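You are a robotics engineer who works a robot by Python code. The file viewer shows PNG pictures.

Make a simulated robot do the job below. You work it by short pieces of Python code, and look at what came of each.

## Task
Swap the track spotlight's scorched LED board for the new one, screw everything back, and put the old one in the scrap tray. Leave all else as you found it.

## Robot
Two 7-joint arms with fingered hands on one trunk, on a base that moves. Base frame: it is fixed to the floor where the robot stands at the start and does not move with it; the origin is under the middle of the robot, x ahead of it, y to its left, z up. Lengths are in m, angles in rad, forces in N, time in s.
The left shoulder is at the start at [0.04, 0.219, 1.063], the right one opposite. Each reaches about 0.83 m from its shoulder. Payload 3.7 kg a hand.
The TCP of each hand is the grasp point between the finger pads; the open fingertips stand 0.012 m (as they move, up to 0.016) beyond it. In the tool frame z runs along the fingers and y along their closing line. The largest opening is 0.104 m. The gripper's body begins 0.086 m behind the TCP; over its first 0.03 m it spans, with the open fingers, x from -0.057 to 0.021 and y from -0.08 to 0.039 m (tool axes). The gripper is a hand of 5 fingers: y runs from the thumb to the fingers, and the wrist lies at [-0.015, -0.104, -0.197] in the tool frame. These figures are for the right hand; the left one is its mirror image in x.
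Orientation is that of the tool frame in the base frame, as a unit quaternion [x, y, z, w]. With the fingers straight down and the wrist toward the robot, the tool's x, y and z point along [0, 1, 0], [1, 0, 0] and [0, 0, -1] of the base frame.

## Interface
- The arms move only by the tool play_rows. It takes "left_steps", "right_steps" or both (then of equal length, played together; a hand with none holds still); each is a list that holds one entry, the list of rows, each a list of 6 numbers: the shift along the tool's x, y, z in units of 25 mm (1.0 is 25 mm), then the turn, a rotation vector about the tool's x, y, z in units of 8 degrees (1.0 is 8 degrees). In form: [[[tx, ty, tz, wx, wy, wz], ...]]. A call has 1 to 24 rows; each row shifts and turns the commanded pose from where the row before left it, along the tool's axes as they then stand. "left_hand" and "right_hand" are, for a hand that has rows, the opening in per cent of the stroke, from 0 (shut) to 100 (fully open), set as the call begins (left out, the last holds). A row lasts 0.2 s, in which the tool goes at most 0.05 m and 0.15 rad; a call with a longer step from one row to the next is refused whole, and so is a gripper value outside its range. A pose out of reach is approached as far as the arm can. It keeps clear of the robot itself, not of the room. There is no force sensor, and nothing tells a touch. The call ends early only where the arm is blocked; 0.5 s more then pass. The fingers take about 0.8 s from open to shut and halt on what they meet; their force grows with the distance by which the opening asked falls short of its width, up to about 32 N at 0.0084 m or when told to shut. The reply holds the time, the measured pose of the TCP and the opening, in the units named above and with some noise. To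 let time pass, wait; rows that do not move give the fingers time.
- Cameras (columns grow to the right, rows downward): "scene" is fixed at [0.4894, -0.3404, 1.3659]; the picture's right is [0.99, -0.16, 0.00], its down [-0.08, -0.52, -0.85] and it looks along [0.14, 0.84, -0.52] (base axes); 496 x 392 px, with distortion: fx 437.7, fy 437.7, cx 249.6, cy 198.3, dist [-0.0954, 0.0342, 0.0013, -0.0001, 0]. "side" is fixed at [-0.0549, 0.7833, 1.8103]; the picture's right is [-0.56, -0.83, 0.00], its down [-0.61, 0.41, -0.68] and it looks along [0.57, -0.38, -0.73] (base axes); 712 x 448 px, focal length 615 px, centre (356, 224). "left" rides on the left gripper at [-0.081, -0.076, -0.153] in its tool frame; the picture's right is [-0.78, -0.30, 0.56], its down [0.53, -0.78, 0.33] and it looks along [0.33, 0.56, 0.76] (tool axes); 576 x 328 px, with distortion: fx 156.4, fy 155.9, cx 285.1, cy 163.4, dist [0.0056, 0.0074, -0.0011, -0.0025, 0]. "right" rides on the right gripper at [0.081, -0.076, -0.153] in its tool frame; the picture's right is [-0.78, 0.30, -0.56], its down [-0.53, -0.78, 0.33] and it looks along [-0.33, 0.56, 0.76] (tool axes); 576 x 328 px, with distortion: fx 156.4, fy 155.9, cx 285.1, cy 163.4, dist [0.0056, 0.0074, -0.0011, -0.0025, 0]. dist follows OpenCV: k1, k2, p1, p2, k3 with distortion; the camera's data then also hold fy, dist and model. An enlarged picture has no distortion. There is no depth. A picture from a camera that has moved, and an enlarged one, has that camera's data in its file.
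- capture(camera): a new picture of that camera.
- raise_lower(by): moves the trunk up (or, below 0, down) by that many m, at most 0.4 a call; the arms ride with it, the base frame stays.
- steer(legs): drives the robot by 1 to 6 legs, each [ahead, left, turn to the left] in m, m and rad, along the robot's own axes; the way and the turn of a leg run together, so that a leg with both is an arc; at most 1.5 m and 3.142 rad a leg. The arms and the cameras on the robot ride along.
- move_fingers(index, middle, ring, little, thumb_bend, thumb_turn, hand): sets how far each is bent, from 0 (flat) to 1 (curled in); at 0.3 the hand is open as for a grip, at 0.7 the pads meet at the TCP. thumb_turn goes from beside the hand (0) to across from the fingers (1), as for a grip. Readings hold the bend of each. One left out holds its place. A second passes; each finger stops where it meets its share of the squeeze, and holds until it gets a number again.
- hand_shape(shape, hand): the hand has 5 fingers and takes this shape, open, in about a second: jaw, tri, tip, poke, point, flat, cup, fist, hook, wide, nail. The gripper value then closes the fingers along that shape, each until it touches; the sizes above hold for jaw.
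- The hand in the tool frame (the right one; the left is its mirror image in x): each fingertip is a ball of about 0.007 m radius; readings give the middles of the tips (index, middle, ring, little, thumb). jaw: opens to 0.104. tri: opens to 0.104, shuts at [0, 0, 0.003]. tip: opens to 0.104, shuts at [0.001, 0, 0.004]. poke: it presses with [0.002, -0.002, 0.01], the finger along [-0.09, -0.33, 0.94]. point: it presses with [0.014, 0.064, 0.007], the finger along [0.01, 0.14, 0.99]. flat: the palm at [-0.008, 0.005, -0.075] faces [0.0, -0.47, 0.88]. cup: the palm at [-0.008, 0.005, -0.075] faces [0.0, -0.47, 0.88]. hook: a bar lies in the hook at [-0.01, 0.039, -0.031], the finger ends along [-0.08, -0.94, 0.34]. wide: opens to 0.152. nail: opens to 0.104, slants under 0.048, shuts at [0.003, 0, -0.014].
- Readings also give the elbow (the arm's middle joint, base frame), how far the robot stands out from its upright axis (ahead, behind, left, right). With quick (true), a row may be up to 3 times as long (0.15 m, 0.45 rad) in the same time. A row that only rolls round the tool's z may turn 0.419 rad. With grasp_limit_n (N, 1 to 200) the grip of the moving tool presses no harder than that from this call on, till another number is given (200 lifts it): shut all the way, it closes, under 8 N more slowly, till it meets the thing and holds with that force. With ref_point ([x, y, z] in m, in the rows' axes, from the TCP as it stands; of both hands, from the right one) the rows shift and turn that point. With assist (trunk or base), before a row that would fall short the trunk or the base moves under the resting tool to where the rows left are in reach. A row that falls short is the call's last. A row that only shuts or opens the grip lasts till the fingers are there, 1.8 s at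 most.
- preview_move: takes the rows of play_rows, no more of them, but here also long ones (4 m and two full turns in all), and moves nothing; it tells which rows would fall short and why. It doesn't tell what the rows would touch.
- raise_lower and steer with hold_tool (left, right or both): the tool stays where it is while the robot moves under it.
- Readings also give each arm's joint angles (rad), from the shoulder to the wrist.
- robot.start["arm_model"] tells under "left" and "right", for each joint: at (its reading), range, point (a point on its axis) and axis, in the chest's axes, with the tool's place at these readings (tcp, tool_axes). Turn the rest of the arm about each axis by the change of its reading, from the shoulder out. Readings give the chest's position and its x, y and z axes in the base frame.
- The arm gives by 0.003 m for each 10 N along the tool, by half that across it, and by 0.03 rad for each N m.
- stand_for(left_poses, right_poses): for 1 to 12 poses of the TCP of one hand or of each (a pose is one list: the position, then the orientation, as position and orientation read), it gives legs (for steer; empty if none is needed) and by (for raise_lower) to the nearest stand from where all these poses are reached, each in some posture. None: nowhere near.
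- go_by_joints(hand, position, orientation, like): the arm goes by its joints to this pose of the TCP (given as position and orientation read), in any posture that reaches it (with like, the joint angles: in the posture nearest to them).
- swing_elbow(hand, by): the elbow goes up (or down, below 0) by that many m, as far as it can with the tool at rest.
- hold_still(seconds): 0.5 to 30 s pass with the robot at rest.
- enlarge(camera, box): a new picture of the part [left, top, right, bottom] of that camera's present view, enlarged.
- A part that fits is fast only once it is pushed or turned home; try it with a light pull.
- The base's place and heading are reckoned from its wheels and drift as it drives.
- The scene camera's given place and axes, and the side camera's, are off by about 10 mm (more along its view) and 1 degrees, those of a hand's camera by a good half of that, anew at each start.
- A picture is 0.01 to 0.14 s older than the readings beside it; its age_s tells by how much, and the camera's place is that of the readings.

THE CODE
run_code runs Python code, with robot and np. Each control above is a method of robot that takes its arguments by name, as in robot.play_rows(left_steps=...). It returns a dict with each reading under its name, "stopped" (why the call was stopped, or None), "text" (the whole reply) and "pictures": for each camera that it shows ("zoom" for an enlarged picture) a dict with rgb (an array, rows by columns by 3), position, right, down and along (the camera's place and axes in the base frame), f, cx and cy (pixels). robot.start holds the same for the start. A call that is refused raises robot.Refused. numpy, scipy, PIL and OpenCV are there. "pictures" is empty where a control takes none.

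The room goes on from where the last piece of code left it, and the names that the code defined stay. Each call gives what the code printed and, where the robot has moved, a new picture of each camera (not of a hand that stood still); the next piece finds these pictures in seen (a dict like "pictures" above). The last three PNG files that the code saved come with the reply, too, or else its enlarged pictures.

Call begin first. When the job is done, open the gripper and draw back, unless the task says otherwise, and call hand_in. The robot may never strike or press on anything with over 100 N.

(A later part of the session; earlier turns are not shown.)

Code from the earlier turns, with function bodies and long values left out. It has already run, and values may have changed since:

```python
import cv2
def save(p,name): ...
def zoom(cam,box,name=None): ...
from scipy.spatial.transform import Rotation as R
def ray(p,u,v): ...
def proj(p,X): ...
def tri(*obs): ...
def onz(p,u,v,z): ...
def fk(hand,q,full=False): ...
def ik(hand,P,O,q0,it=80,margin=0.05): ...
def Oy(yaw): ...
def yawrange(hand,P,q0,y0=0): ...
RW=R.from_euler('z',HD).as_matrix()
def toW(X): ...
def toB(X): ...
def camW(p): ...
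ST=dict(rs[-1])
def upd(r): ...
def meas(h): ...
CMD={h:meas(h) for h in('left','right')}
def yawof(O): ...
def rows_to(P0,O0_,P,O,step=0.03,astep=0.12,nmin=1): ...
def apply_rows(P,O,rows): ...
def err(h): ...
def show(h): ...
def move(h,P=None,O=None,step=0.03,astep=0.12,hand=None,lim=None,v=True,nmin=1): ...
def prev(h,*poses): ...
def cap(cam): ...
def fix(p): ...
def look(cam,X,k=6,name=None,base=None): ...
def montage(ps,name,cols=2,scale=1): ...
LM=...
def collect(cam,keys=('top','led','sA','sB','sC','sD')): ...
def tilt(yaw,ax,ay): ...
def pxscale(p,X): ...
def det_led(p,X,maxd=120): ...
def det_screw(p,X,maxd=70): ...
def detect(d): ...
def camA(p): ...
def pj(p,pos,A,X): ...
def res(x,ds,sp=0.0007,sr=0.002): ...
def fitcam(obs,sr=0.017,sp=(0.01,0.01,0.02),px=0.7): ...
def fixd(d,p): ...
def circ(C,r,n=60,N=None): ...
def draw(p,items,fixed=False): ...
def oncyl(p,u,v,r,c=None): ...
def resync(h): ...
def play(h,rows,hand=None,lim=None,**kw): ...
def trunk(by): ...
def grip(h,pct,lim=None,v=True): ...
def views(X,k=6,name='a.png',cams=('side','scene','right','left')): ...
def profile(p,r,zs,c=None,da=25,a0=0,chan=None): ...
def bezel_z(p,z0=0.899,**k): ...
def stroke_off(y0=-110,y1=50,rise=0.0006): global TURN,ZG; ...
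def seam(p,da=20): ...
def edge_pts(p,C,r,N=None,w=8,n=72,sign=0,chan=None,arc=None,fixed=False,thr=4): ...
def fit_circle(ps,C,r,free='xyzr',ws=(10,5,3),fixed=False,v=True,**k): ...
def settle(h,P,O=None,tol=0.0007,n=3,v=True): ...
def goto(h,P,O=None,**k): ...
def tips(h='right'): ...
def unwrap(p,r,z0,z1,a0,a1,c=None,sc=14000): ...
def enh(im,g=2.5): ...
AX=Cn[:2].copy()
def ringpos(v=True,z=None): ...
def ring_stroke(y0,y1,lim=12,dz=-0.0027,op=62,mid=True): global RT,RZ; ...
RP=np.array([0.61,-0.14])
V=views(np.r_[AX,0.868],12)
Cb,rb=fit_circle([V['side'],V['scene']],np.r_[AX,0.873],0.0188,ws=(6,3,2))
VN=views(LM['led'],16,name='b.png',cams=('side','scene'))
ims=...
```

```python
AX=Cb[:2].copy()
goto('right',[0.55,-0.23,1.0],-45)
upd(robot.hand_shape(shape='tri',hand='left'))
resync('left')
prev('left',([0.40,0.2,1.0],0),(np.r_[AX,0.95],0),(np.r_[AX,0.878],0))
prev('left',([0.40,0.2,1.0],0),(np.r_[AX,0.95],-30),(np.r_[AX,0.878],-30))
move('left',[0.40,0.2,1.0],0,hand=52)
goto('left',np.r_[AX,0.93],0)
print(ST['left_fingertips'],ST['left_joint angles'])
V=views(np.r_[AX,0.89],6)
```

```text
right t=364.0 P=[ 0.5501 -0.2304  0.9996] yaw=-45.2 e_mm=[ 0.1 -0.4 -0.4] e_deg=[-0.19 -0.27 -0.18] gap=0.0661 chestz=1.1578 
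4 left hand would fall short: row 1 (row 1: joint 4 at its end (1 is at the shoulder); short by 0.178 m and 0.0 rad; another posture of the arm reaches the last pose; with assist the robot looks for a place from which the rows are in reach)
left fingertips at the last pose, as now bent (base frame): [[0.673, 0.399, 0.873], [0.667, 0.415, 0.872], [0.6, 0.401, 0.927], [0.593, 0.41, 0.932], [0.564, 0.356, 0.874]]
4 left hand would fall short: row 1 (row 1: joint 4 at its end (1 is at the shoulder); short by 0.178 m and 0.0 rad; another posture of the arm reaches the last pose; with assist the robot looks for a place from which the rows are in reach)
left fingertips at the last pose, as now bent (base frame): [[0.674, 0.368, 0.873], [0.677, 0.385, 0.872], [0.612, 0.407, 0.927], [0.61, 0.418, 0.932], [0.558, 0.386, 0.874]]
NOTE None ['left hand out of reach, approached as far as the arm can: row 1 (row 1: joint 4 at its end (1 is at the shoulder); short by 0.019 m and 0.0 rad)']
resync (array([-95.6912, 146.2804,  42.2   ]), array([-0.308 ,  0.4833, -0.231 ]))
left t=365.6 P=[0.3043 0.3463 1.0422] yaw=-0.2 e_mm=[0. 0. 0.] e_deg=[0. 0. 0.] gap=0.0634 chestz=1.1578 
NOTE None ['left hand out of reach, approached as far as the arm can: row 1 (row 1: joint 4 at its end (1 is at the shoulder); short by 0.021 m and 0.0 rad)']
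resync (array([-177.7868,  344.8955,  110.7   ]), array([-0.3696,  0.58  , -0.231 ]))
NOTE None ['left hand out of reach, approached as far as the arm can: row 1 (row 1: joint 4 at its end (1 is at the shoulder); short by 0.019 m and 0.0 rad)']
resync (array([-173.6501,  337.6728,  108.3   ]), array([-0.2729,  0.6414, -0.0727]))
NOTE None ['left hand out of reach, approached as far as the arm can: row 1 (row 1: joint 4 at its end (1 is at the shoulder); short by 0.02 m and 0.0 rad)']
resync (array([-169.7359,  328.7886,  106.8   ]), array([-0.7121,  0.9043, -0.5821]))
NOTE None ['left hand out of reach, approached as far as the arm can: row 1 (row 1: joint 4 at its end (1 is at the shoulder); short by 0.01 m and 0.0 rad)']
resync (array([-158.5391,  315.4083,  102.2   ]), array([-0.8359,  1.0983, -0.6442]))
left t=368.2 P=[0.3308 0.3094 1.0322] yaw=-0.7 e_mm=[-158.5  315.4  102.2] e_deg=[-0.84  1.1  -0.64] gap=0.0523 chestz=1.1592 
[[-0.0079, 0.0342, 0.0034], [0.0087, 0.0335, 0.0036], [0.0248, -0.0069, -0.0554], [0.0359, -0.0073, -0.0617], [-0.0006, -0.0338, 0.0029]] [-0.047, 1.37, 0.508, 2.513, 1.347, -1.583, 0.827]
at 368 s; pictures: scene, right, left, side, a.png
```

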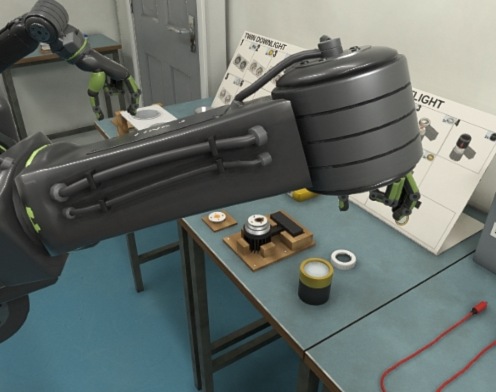

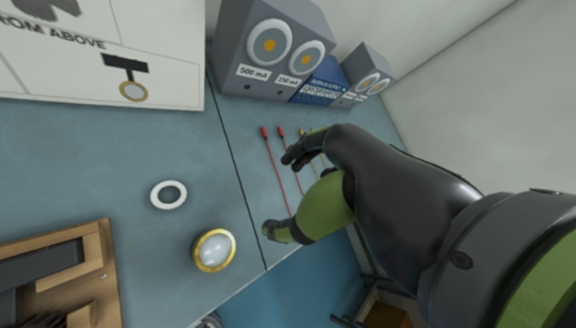

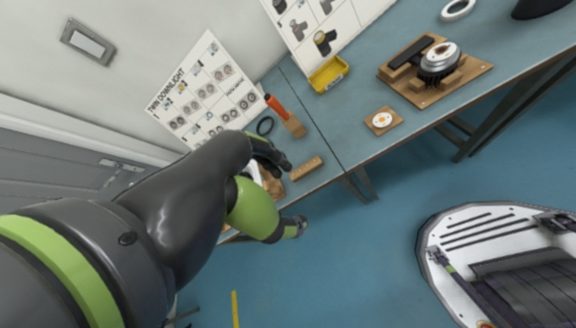

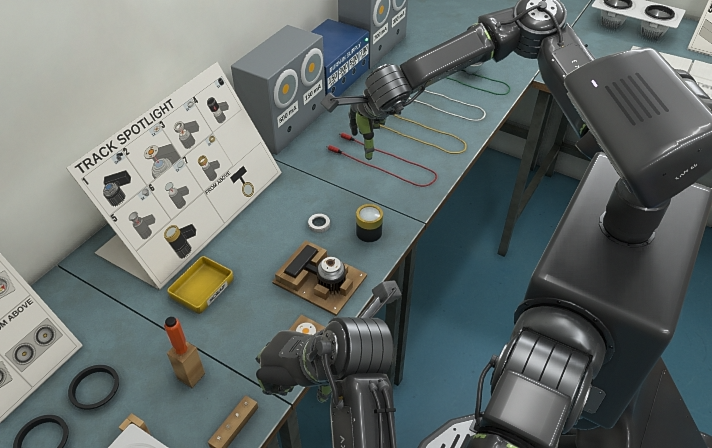

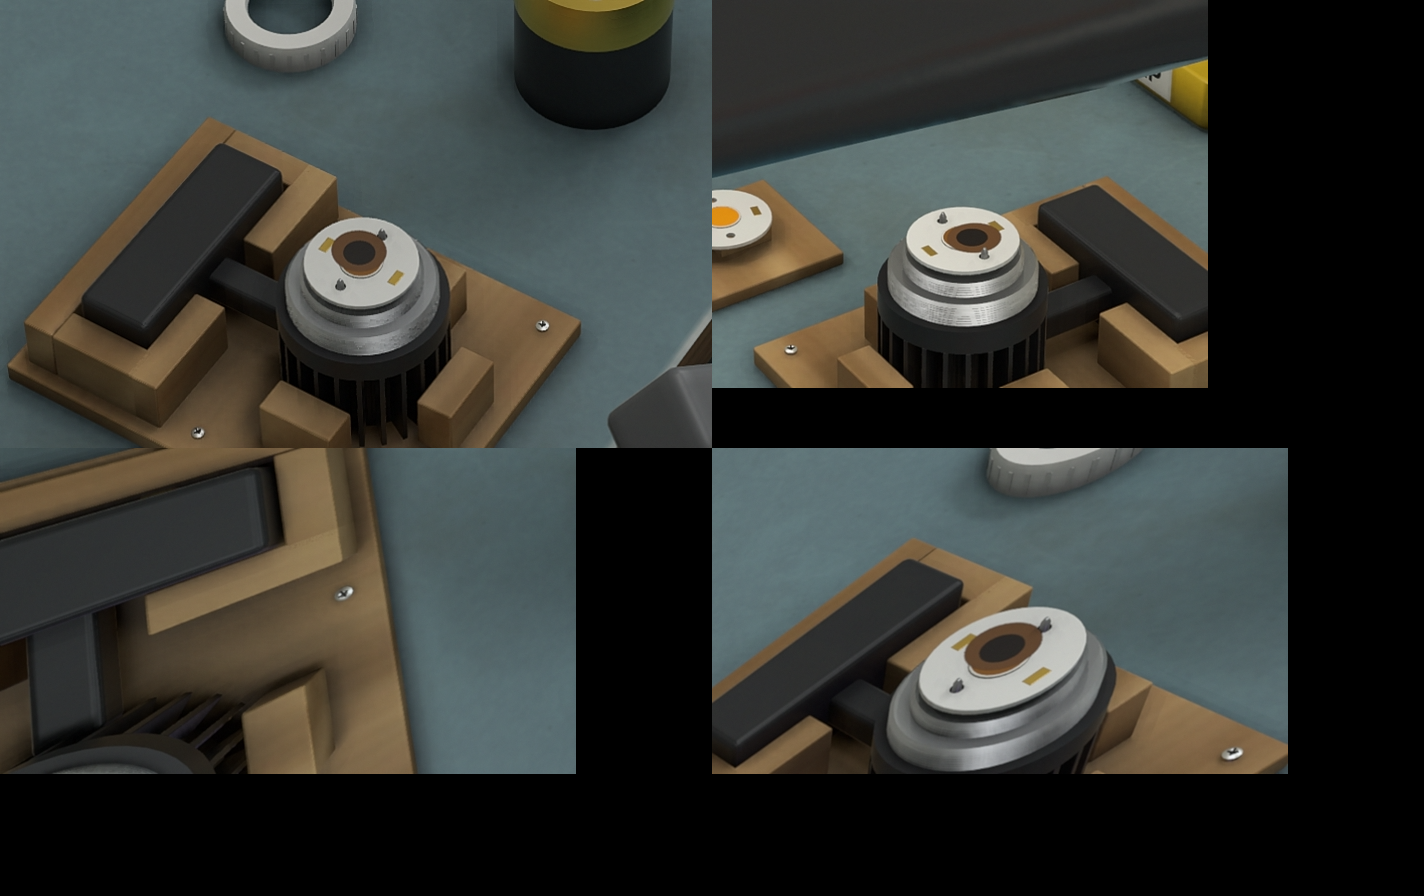

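```python
def goto(h,P,O=None,**k):
    O=CMD[h][1] if O is None else O
    resync(h); r=move(h,P,O,v=False,**k)
    if r.get('bad'): show(h); raise RuntimeError('fell short')
    settle(h,P,O)
resync('left')
r=prev('left',([0.45,0.28,1.04],0),([0.48,0.1,1.0],0),(np.r_[AX,0.93],0),(np.r_[AX,0.878],0))
if 'every row' in r['text']:
    goto('left',[0.45,0.28,1.04],0); goto('left',[0.48,0.1,1.0],0); goto('left',np.r_[AX,0.92],0)
    print(ST['left_fingertips'],ST['left_joint angles'])
    V=views(np.r_[AX,0.89],6,cams=('side','scene','left'))
```

```text
4 left hand would fall short: row 3, 4 (row 3: joint 1, 2 at its end (1 is at the shoulder); short by 0.113 m and 0.0 rad; another posture of the arm reaches the last pose; with assist the robot looks for a place from which the rows are in reach)
left fingertips at the last pose, as now bent (base frame): [[0.653, 0.393, 0.874], [0.646, 0.408, 0.874], [0.602, 0.405, 0.933], [0.596, 0.415, 0.939], [0.588, 0.371, 0.875]]
at 368 s; pictures: scene, side
```

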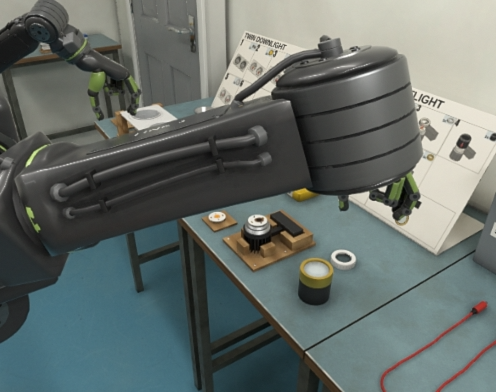

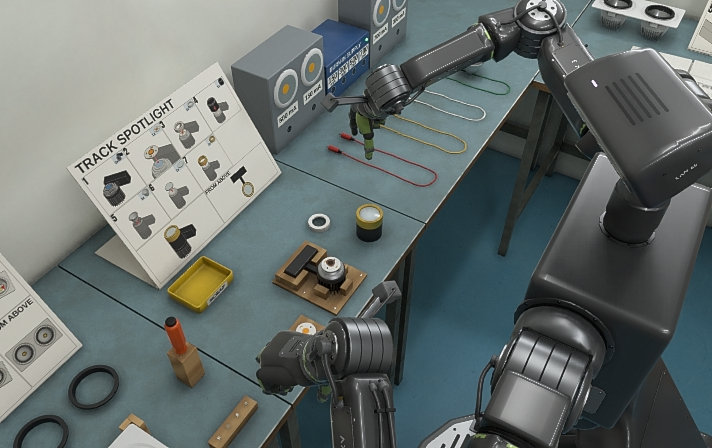

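```python
def gj(h,P,O,like=None):
    O=Oy(O) if np.isscalar(O) else O
    a=dict(hand=h,position=[float(v) for v in toB(P)],orientation=[float(v) for v in R.from_matrix(RW@O).as_quat()])
    if like is not None: a['like']=[float(v) for v in like]
    r=upd(robot.go_by_joints(**a)); CMD[h]=(np.array(P,float),O); show(h); print(ST[h+'_joint angles'],toW(ST[h+'_elbow'])); return r
goto('left',[0.37,0.29,1.10],0)
gj('left',[0.43,0.12,1.08],0,like=[1.95,0.4,1.8,1.95,1.96,-1.4,1.45])
r=prev('left',(np.r_[AX,0.95],0),(np.r_[AX,0.878],0),([0.467,0.121,0.9],0),([0.467,0.121,0.82],0))
```

```text
left t=370.2 P=[0.3697 0.2903 1.1   ] yaw=-0.1 e_mm=[-0.3  0.3 -0. ] e_deg=[ 0.06 -0.1  -0.07] gap=0.0523 chestz=1.1593 
left t=372.5 P=[0.43   0.1206 1.0802] yaw=-0.1 e_mm=[-0.   0.6  0.2] e_deg=[-0.03  0.25 -0.07] gap=0.0523 chestz=1.1573 
[-0.553, 2.557, 0.866, 2.189, 1.557, -0.995, 1.494] [0.1988 0.3759 1.3823]
4 left hand would fall short: row 1, 2, 3, 4 (row 1: joint 1, 2 at its end (1 is at the shoulder); short by 0.117 m and 0.0 rad; another posture of the arm reaches the last pose; with assist the robot looks for a place from which the rows are in reach)
left fingertips at the last pose, as now bent (base frame): [[0.578, 0.499, 0.816], [0.571, 0.514, 0.816], [0.527, 0.511, 0.875], [0.521, 0.521, 0.881], [0.513, 0.477, 0.817]]
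at 373 s; pictures: scene, left, side
```

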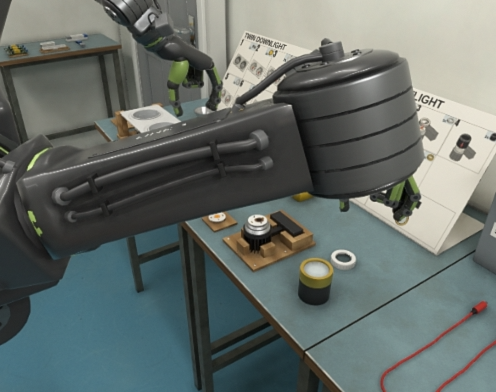

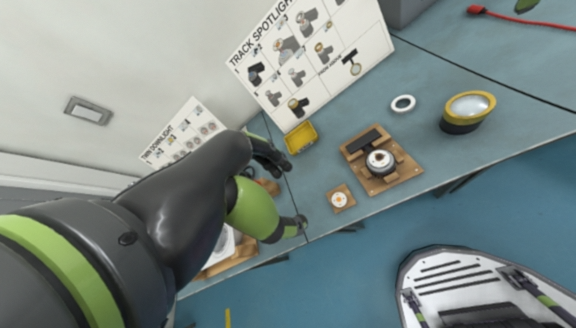

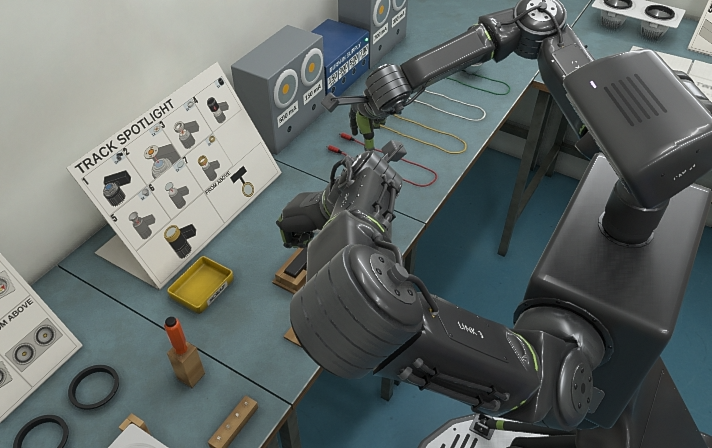

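```python
print(fk('left',[1.972,0.29,-1.969,1.876,-1.962,1.213,-1.429])); print(fk('right',[1.972,0.29,-1.969,1.876,-1.962,1.213,-1.429]))
cz=ST['chest position'][2]
for q0 in([1.9,0.4,-1.8,1.9,-1.96,1.3,-1.43],[1.9,0.4,-1.8,1.9,1.18,-1.3,1.7]):
  for P in([0.45,0.08,1.06],[0.49,-0.006,0.878],[0.467,0.121,0.82]):
    q,ok=ik('left',np.array(P)-[0.004,0,cz],Oy(0),q0); print(P,ok,q,fk('left',q,True)[2][3]+[0,0,cz])
```

```text
(array([ 0.4841,  0.0033, -0.1804]), array([[-0.0046,  1.    ,  0.0047],
       [ 1.    ,  0.0047, -0.0029],
       [-0.0029,  0.0047, -1.    ]]))
(array([ 0.4841, -0.0067, -0.1806]), array([[ 0.0047,  1.    ,  0.0044],
       [ 1.    , -0.0047,  0.0063],
       [ 0.0063,  0.0043, -1.    ]]))
[0.45, 0.08, 1.06] True [ 2.0629  0.6042 -1.7682  2.0931 -1.8252  1.3895 -1.6161] [0.281  0.381  1.2839]
[0.49, -0.006, 0.878] True [ 1.6978  0.2482 -1.9891  1.8085 -2.2294  1.2248 -1.3509] [0.3498 0.2773 1.1901]
[0.467, 0.121, 0.82] True [ 1.6103  0.6213 -2.1246  2.0224 -2.5171  1.1132 -1.3508] [0.3074 0.388  1.1589]
[0.45, 0.08, 1.06] True [ 2.0613  0.6044 -1.7664  2.0933  1.3157 -1.3906  1.5255] [0.2812 0.3811 1.2836]
[0.49, -0.006, 0.878] True [ 1.6964  0.2487 -1.9874  1.8086  0.9113 -1.2259  1.79  ] [0.3498 0.2774 1.1897]
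[0.467, 0.121, 0.82] True [ 1.6086  0.6221 -2.1225  2.0226  0.624  -1.1141  1.7896] [0.3073 0.3882 1.1585]
at 373 s; pictures: none, as the robot has not moved
```

```python
try:
    gj('left',[0.43,0.12,1.08],0,like=[2.1,0.7,-1.75,2.15,1.33,-1.38,1.5])
except robot.Refused as e: print('refused',e)
r=prev('left',(np.r_[AX,0.95],0),(np.r_[AX,0.878],0),([0.467,0.121,0.9],0),([0.467,0.121,0.82],0))
```

```text
left t=378.0 P=[0.4302 0.1211 1.0795] yaw=-0.1 e_mm=[ 0.2  1.1 -0.5] e_deg=[-0.16  0.04 -0.07] gap=0.0523 chestz=1.1553 
[2.082, 0.763, -1.681, 2.189, 1.374, -1.461, 1.442] [0.2543 0.4229 1.2715]
4 every row is in reach
left fingertips at the last pose, as now bent (base frame): [[0.578, 0.499, 0.816], [0.571, 0.514, 0.816], [0.527, 0.511, 0.875], [0.521, 0.521, 0.881], [0.513, 0.477, 0.817]]
at 378 s; pictures: scene, side
```

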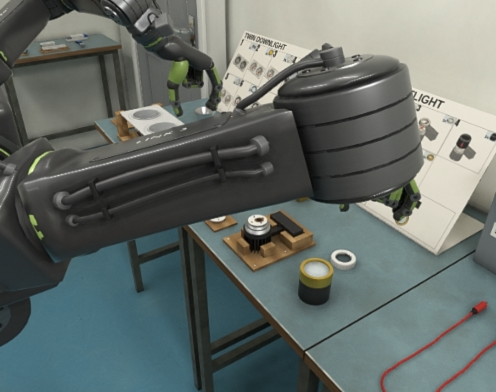

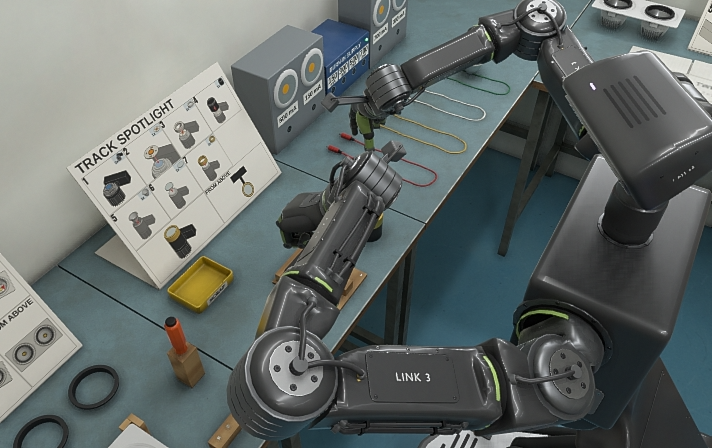

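```python
goto('left',np.r_[AX,0.93],0)
goto('left',np.r_[AX,0.89],0,step=0.01)
goto('left',np.r_[AX,0.8785],0,step=0.004)
print(tips('left'))
V=views(np.r_[AX,0.875],9,cams=('side','scene','left'))
```

```text
left t=381.3 P=[ 0.4893 -0.0056  0.93  ] yaw=0.1 e_mm=[-0.   0.4 -0. ] e_deg=[-0.1  -0.06  0.09] gap=0.0523 chestz=1.1633 
left t=384.4 P=[ 0.4892 -0.0072  0.8894] yaw=0.0 e_mm=[-0.1 -1.2 -0.6] e_deg=[0.   0.   0.02] gap=0.0523 chestz=1.1632 
left t=386.8 P=[ 0.4891 -0.0063  0.8785] yaw=0.0 e_mm=[-0.3 -0.4 -0. ] e_deg=[0.   0.   0.02] gap=0.0523 chestz=1.1625 
[[-0.0079, 0.0342, 0.0034], [0.0087, 0.0335, 0.0036], [-0.0006, -0.0338, 0.0029]]
at 387 s; pictures: scene, left, side, a.png
```

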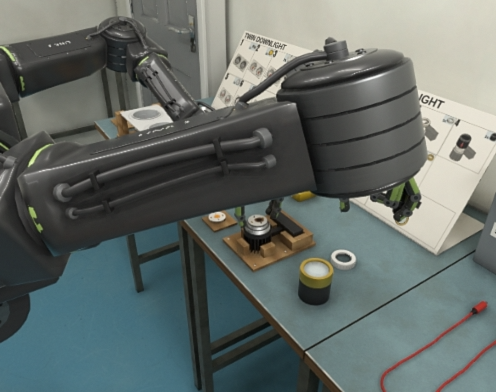

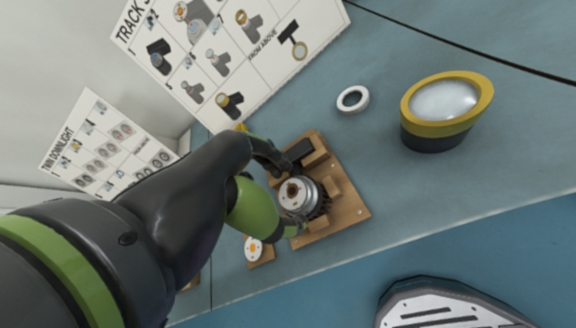

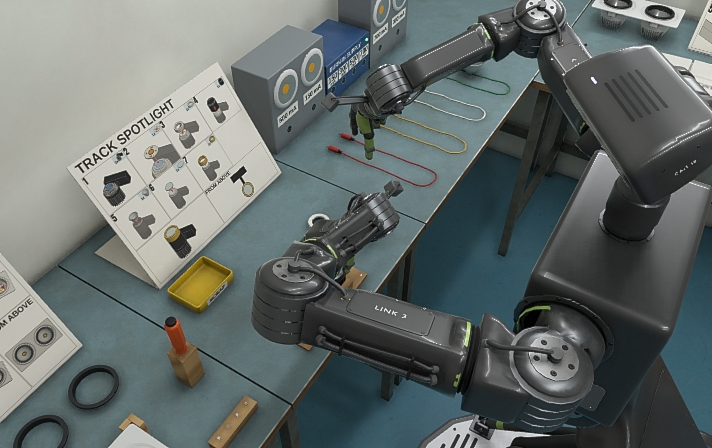

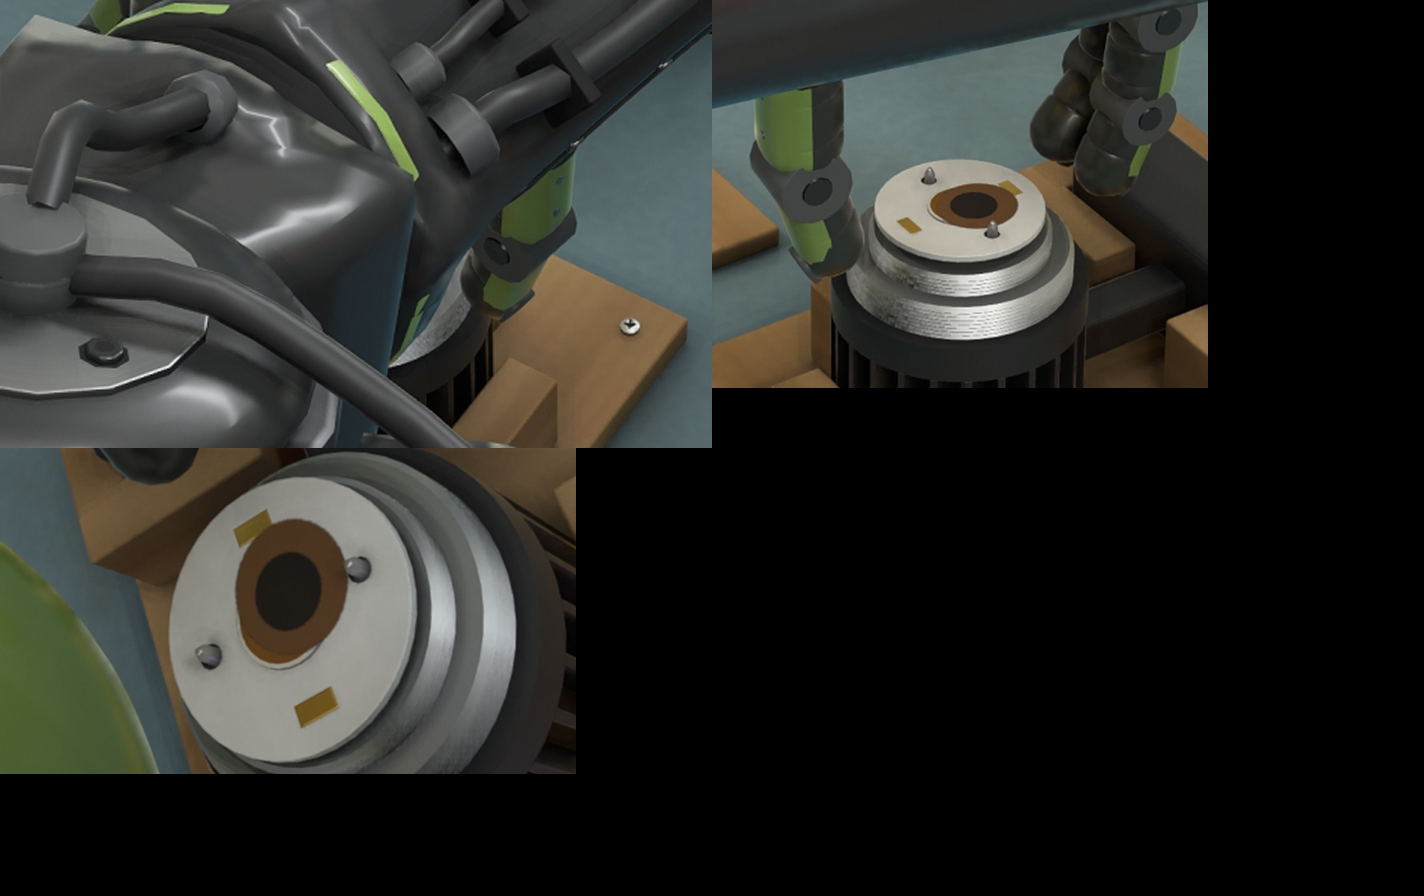

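```python
def tipsW(h):
    P,O=meas(h); return P+np.array(ST[h+'_fingertips'])@O.T
def drawtips(p,h,idx=(0,1,4),extra=()):
    im=draw(p,extra); q=fix(p)
    for X in tipsW(h)[list(idx)]:
        u,v=proj(q,X)[0]; cv2.circle(im,(int(u*8),int(v*8)),int(0.007*pxscale(q,X)*8),(0,255,255),1,cv2.LINE_AA,shift=3); cv2.circle(im,(int(u),int(v)),1,(0,255,255),-1)
    return im
grip('left',44,lim=5)
pa=look('scene',np.r_[AX,0.875],k=10); pb=look('left',np.r_[AX,0.875],k=3.5)
print(tipsW('left'))
montage([drawtips(pa,'left'),drawtips(pb,'left',extra=[circ(Cb,rb)])],'a.png',scale=1.4)
```

```text
left t=387.6 P=[ 0.4892 -0.0063  0.8787] yaw=0.0 e_mm=[-0.2 -0.3  0.2] e_deg=[0.   0.   0.02] gap=0.0458 chestz=1.1625 
   tips [[-0.0082, 0.0317, 0.0039], [0.0094, 0.0303, 0.0028], [-0.0004, -0.0291, 0.0035]] [0.52, 0.52, 0.95, 0.96, 0.53, 1.0]
[[ 0.5209 -0.0145  0.8748]
 [ 0.5195  0.0031  0.8759]
 [ 0.4826  0.0181  0.9342]
 [ 0.4808  0.0296  0.9406]
 [ 0.4601 -0.0067  0.8752]]
at 388 s; pictures: scene, left, side, a.png
```

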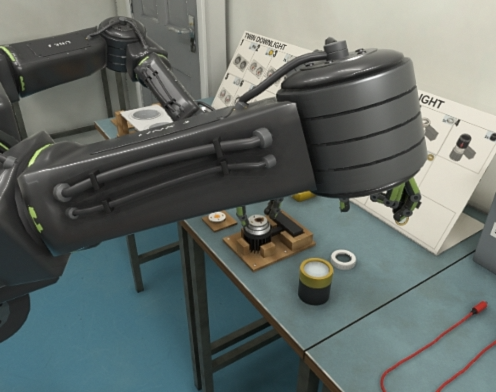

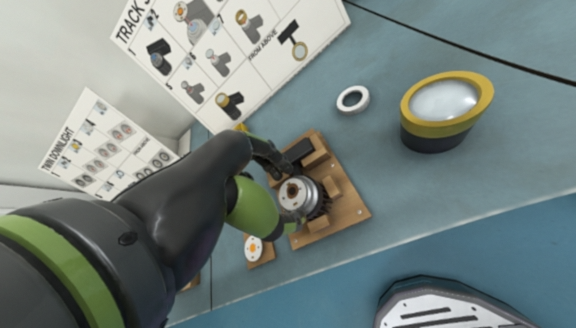

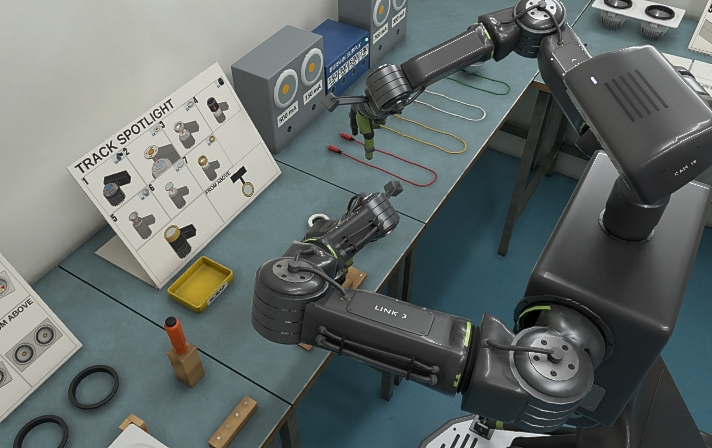

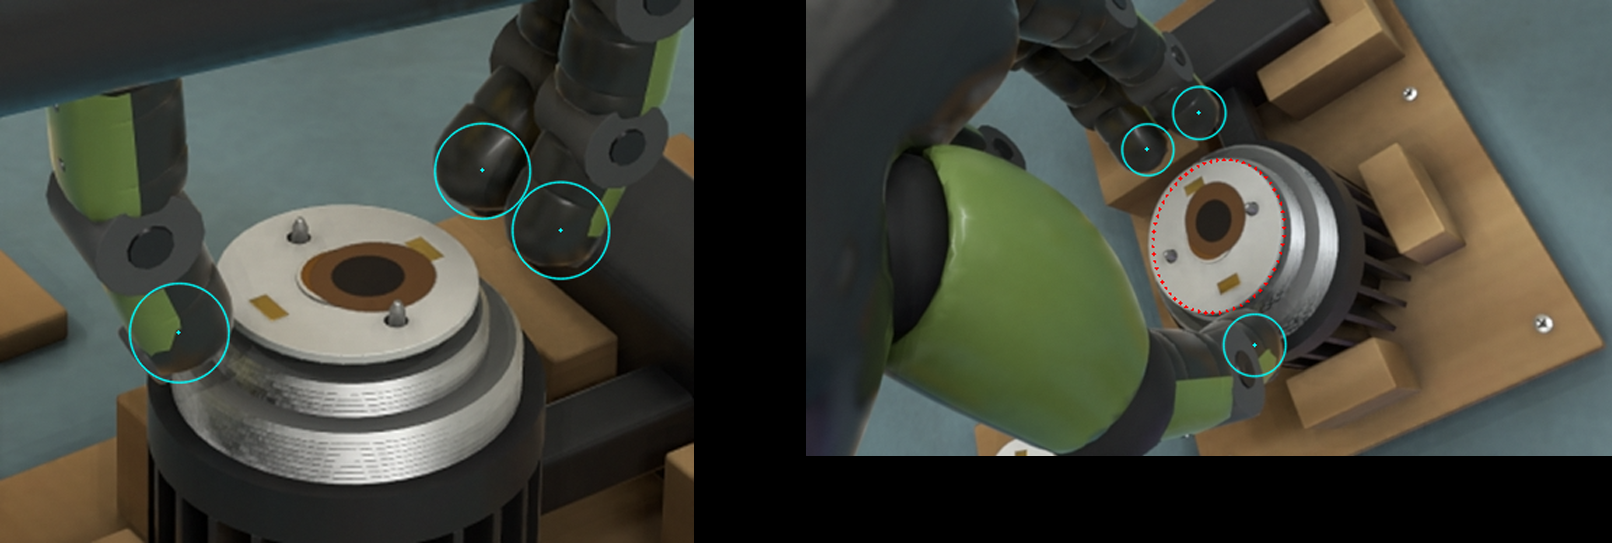

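```python
move('left',np.r_[AX,0.877],step=0.001)
grip('left',0,lim=5); upd(robot.hold_still(seconds=0.7)); print(tips('left'),tipsW('left')[[0,1,4]])
pa=look('scene',np.r_[AX,0.875],k=10); pb=look('left',np.r_[AX,0.875],k=4)
move('left',CMD['left'][0]+[0,0,0.003],step=0.001)
pc=look('scene',np.r_[AX,0.875],k=10); pd=look('left',np.r_[AX,0.875],k=4)
montage([pa,pb,pc,pd],'a.png',scale=1.3)
```

```text
left t=388.1 P=[ 0.4904 -0.0047  0.877 ] yaw=0.0 e_mm=[ 1.   1.2 -0. ] e_deg=[0.   0.   0.02] gap=0.0458 chestz=1.1625 
left t=389.2 P=[ 0.4896 -0.0054  0.8788] yaw=0.0 e_mm=[0.3 0.6 1.8] e_deg=[-0.1  -0.06  0.02] gap=0.03 chestz=1.1626 
   tips [[-0.0082, 0.0218, 0.0041], [0.0083, 0.0219, 0.0032], [-0.0003, -0.0229, 0.0028]] [0.58, 0.59, 0.96, 0.97, 0.58, 1.0]
[[-0.0092, 0.0173, 0.0028], [0.0091, 0.0198, 0.0032], [-0.0011, -0.0175, 0.0016]] [[ 0.5069 -0.0143  0.878 ]
 [ 0.5094  0.004   0.8775]
 [ 0.4721 -0.0061  0.879 ]]
left t=390.8 P=[ 0.4907 -0.005   0.8803] yaw=0.2 e_mm=[1.3 1.  0.3] e_deg=[-0.1  -0.06  0.18] gap=0.0244 chestz=1.1625
at 391 s; pictures: scene, left, side, a.png
```

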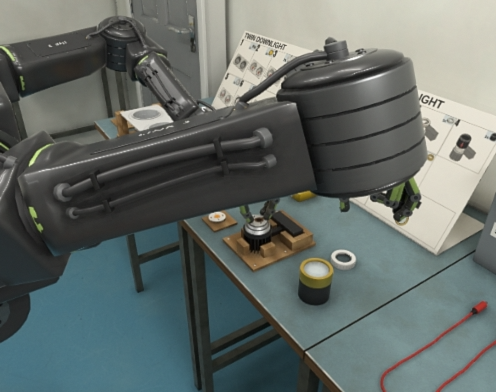

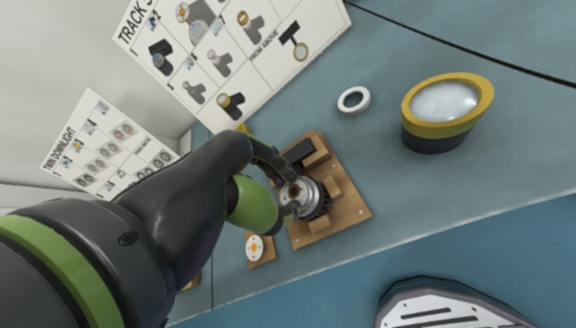

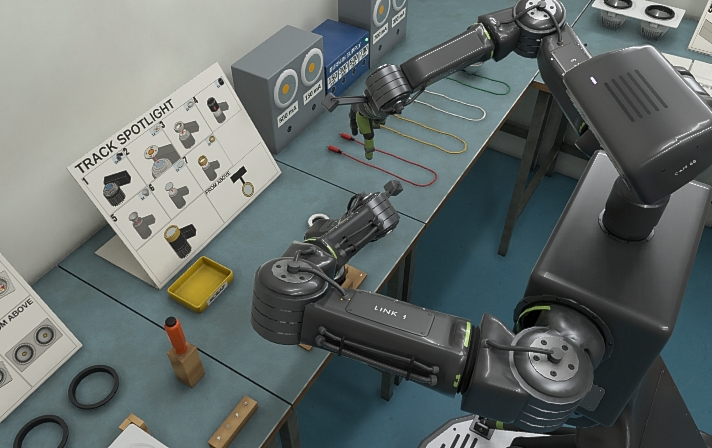

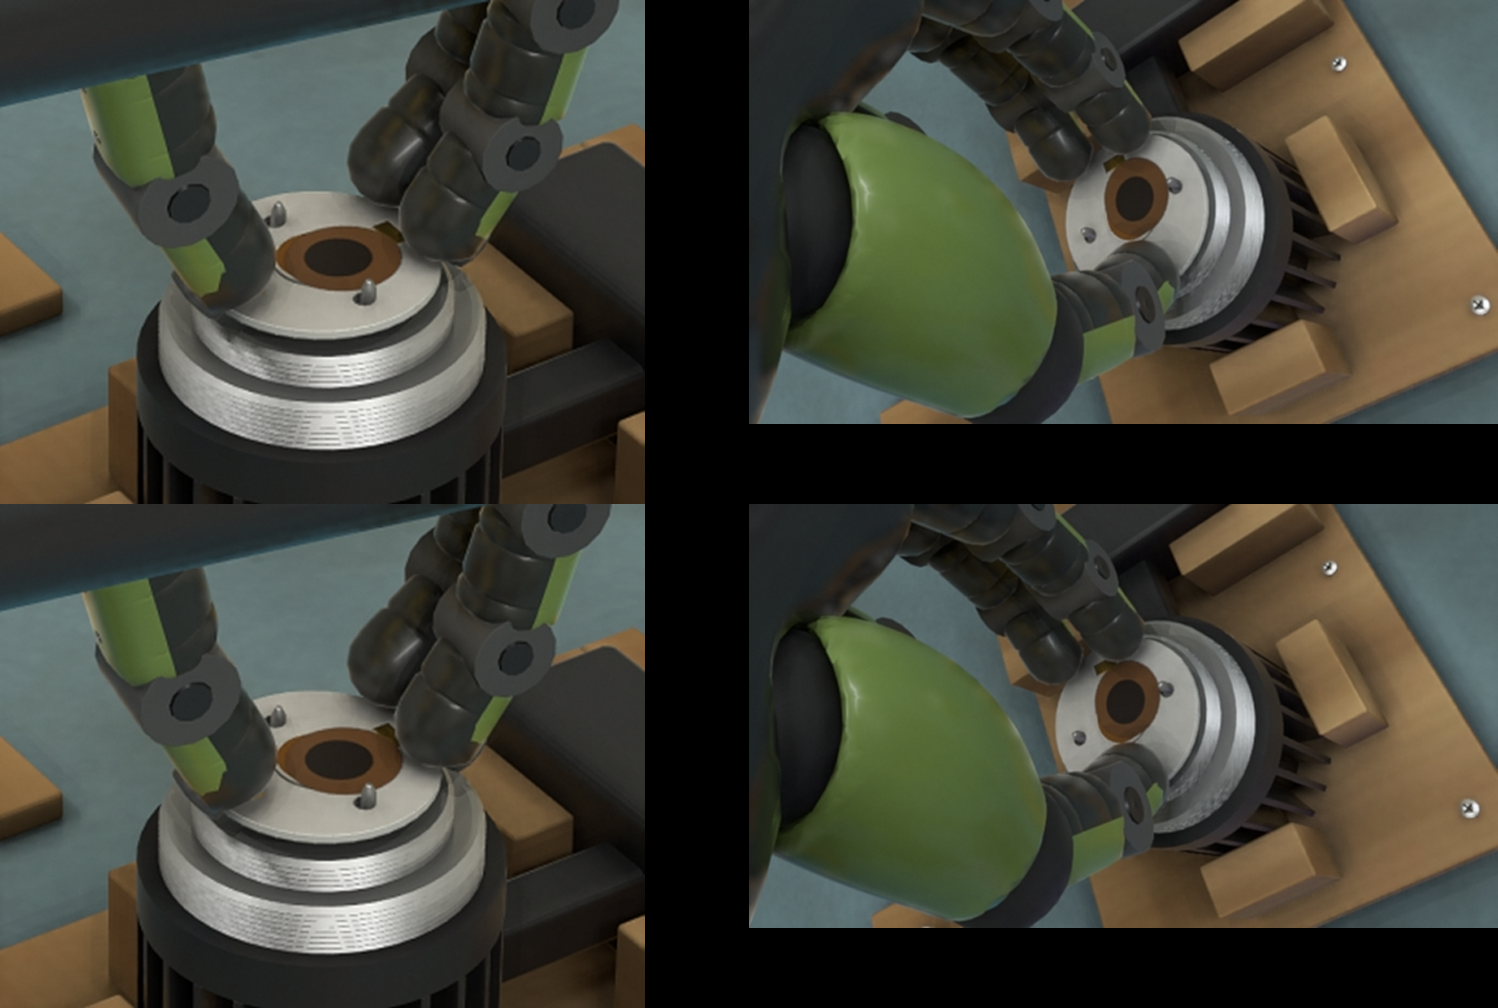

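```python
grip('left',45)
goto('left',np.r_[AX,0.93],0,step=0.01)
goto('right',[0.55,-0.23,1.05],-45)
upd(robot.hand_shape(shape='nail',hand='left')); print(ST['left_fingertips'],ST['left_finger_gap'])
ims=[]
for g in(46,40,34,26):
    grip('left',g,lim=5); print(ST['left_fingertips'])
    p=look('scene',np.r_[AX,0.93],k=10); p2=look('left',np.r_[AX,0.93],k=4); ims+=[drawtips(p,'left',(0,4)),drawtips(p2,'left',(0,4))]
montage(ims[0::2]+ims[1::2][:0],'a.png',cols=2,scale=1.4); montage(ims[1::2],'b.png')
```

```text
left t=391.9 P=[ 0.4896 -0.0056  0.8806] yaw=0.1 e_mm=[0.3 0.4 0.6] e_deg=[-0.1  -0.06  0.09] gap=0.0469 chestz=1.1625 
   tips [[-0.0087, 0.0314, 0.0044], [0.0085, 0.0312, 0.0045], [0.0006, -0.0318, 0.0026]] [0.52, 0.52, 0.95, 0.97, 0.52, 1.0]
left t=394.8 P=[ 0.4885 -0.0059  0.93  ] yaw=0.0 e_mm=[-0.8  0.1 -0. ] e_deg=[0.   0.   0.02] gap=0.0472 chestz=1.1625 
right t=398.0 P=[ 0.5486 -0.2298  1.0507] yaw=-45.1 e_mm=[-1.4  0.2  0.7] e_deg=[ 0.19  0.27 -0.09] gap=0.0661 chestz=1.1625 
[[0.0001, 0.0576, 0.0017], [0.0093, -0.0046, -0.044], [0.0249, -0.0065, -0.0554], [0.0358, -0.0072, -0.0615], [0.0007, -0.0601, 0.0011]] 0.1005
left t=400.6 P=[ 0.4886 -0.0058  0.93  ] yaw=0.0 e_mm=[-0.8  0.2 -0. ] e_deg=[0.04 0.16 0.02] gap=0.0497 chestz=1.1625 
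   tips [[0.0, 0.0302, -0.0133], [0.009, -0.0041, -0.0476], [-0.0003, -0.0327, -0.0116]] [0.61, 0.93, 0.95, 0.96, 0.38, 1.0]
[[0.0, 0.0302, -0.0133], [0.009, -0.0041, -0.0476], [0.025, -0.0066, -0.0559], [0.0358, -0.0072, -0.0615], [-0.0003, -0.0327, -0.0116]]
left t=401.6 P=[ 0.4886 -0.0058  0.93  ] yaw=0.0 e_mm=[-0.8  0.2 -0. ] e_deg=[0.04 0.16 0.02] gap=0.0408 chestz=1.1625 
   tips [[-0.0029, 0.0276, -0.0142], [0.009, -0.0041, -0.0476], [-0.0012, -0.0274, -0.0141]] [0.64, 0.93, 0.95, 0.96, 0.42, 1.0]
[[-0.0029, 0.0276, -0.0142], [0.009, -0.0041, -0.0476], [0.0256, -0.0071, -0.0552], [0.0366, -0.0089, -0.0621], [-0.0012, -0.0274, -0.0141]]
left t=402.6 P=[ 0.4886 -0.0058  0.93  ] yaw=0.0 e_mm=[-0.8  0.2 -0. ] e_deg=[0.04 0.16 0.02] gap=0.0359 chestz=1.1625 
   tips [[-0.0021, 0.0249, -0.0141], [0.0088, -0.0042, -0.049], [-0.0025, -0.0267, -0.0147]] [0.68, 0.93, 0.95, 0.96, 0.47, 1.0]
[[-0.0021, 0.0249, -0.0141], [0.0088, -0.0042, -0.049], [0.0254, -0.007, -0.0562], [0.0366, -0.0089, -0.0621], [-0.0025, -0.0267, -0.0147]]
left t=403.9 P=[ 0.4886 -0.0058  0.93  ] yaw=0.0 e_mm=[-0.8  0.2 -0. ] e_deg=[0.04 0.16 0.02] gap=0.0253 chestz=1.1625 
   tips [[-0.002, 0.0191, -0.014], [0.0088, -0.0041, -0.0487], [-0.0026, -0.0199, -0.0153]] [0.72, 0.94, 0.96, 0.97, 0.5, 1.0]
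[[-0.002, 0.0191, -0.014], [0.0088, -0.0041, -0.0487], [0.0254, -0.007, -0.0562], [0.0358, -0.0087, -0.063], [-0.0026, -0.0199, -0.0153]]
at 404 s; pictures: scene, right, left, side, a.png, b.png
```

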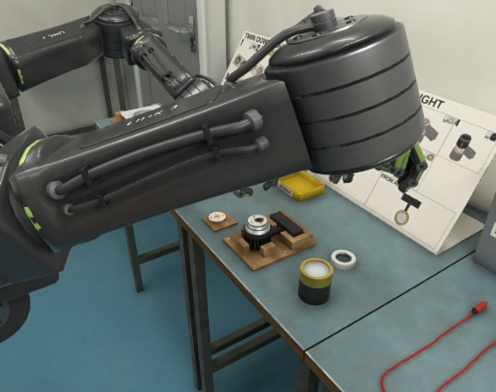

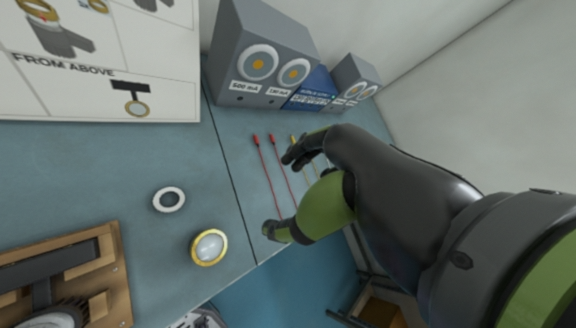

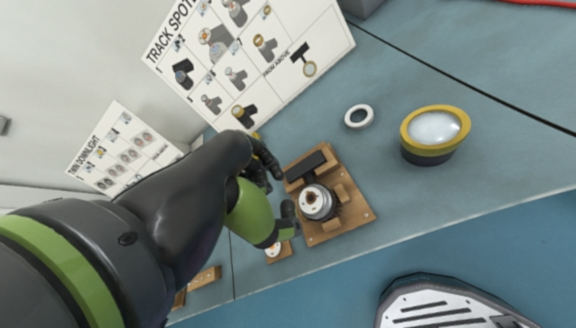

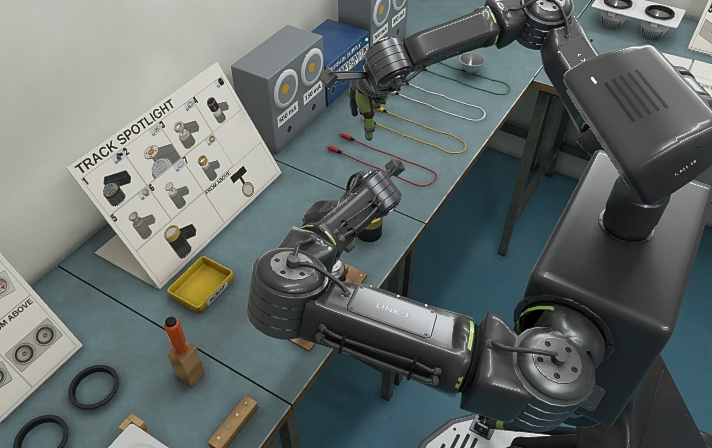

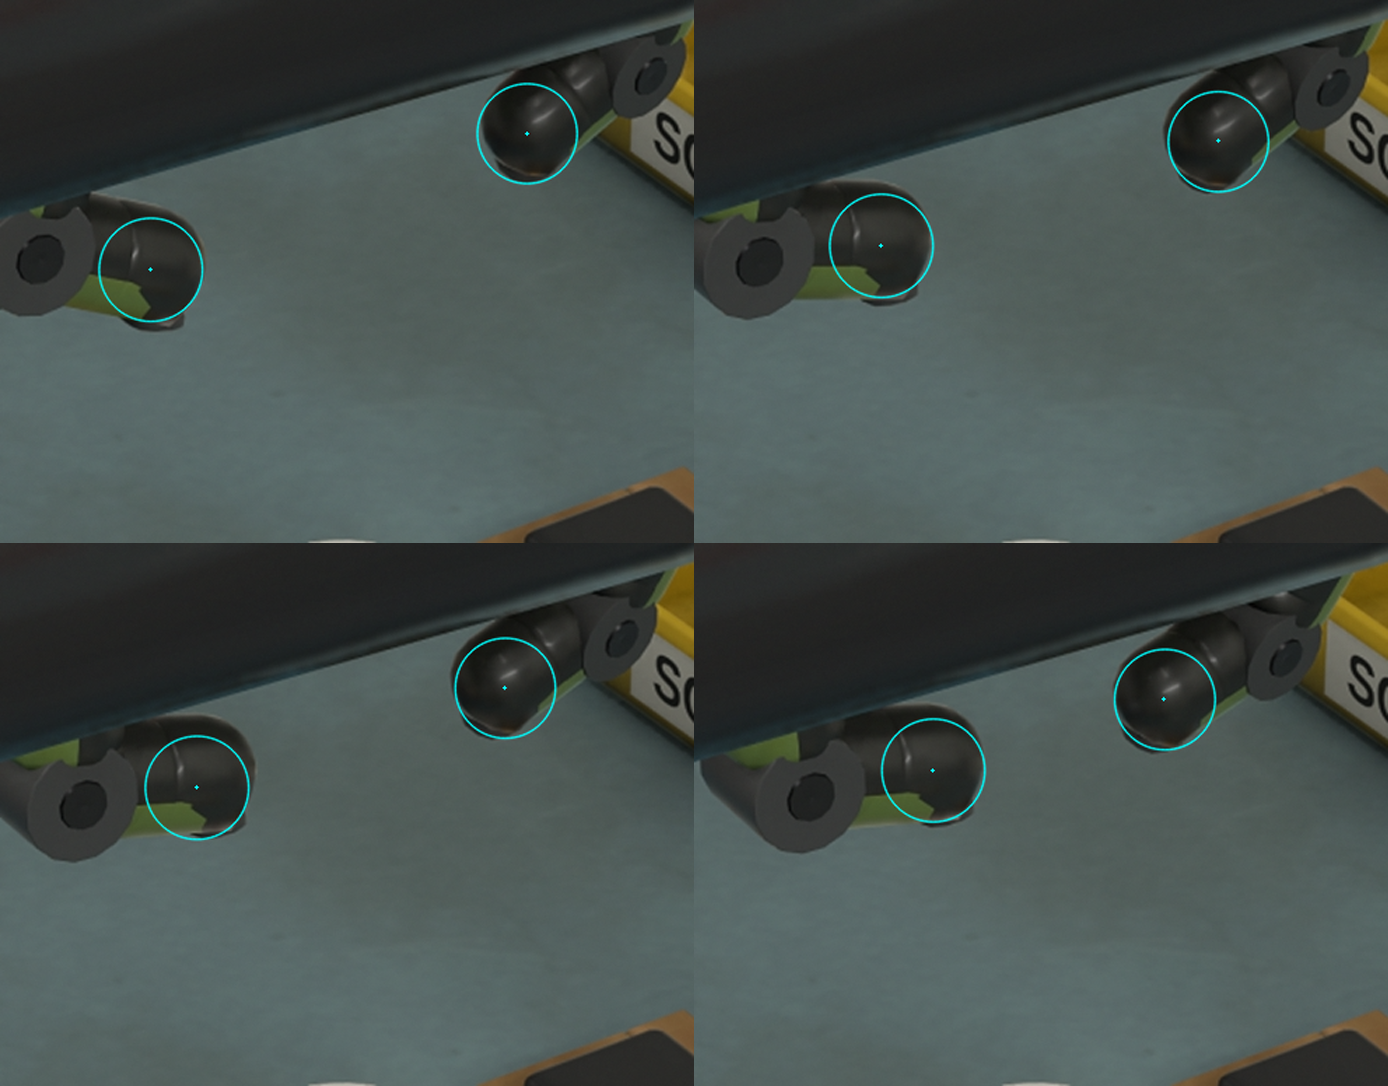

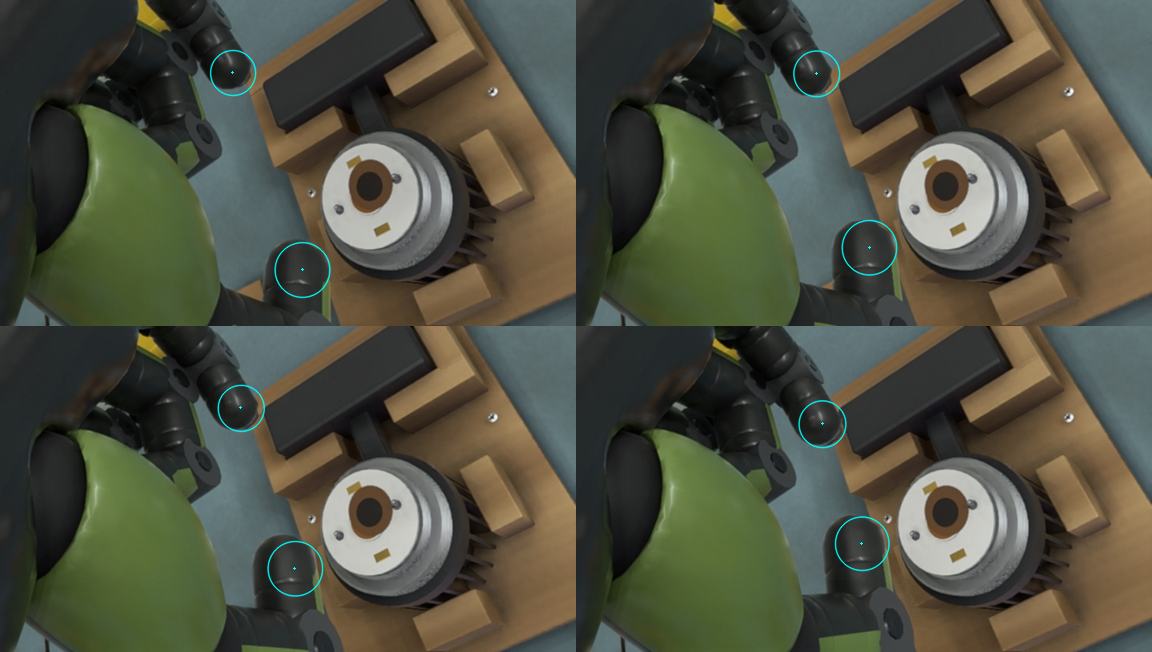

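```python
grip('left',42,lim=5)
PL=np.r_[AX+[0.0,0.002],0.8625]
goto('left',PL+[0,0,0.012],0,step=0.008)
goto('left',PL,0,step=0.003)
print(tipsW('left')[[0,4]])
pa=look('scene',np.r_[AX,0.875],k=12); pb=look('left',np.r_[AX,0.875],k=4.5)
montage([pa,pb],'a.png',scale=1.5)
```

```text
left t=404.7 P=[ 0.4886 -0.0058  0.93  ] yaw=0.0 e_mm=[-0.8  0.2 -0. ] e_deg=[0.04 0.16 0.02] gap=0.0435 chestz=1.1625 
   tips [[-0.0008, 0.0293, -0.0133], [0.0096, -0.0042, -0.0467], [-0.0008, -0.0298, -0.0151]] [0.62, 0.93, 0.95, 0.96, 0.41, 1.0]
left t=408.4 P=[ 0.4882 -0.0031  0.8736] yaw=0.1 e_mm=[-1.2  0.9 -0.9] e_deg=[-0.04 -0.16  0.09] gap=0.0435 chestz=1.1666 
left t=410.9 P=[ 0.4888 -0.006   0.863 ] yaw=-0.1 e_mm=[-0.6 -2.   0.5] e_deg=[-0.1  -0.06 -0.07] gap=0.0435 chestz=1.1666 
[[ 0.5181 -0.0068  0.8763]
 [ 0.459  -0.0067  0.8781]]
at 411 s; pictures: scene, left, side, a.png
```

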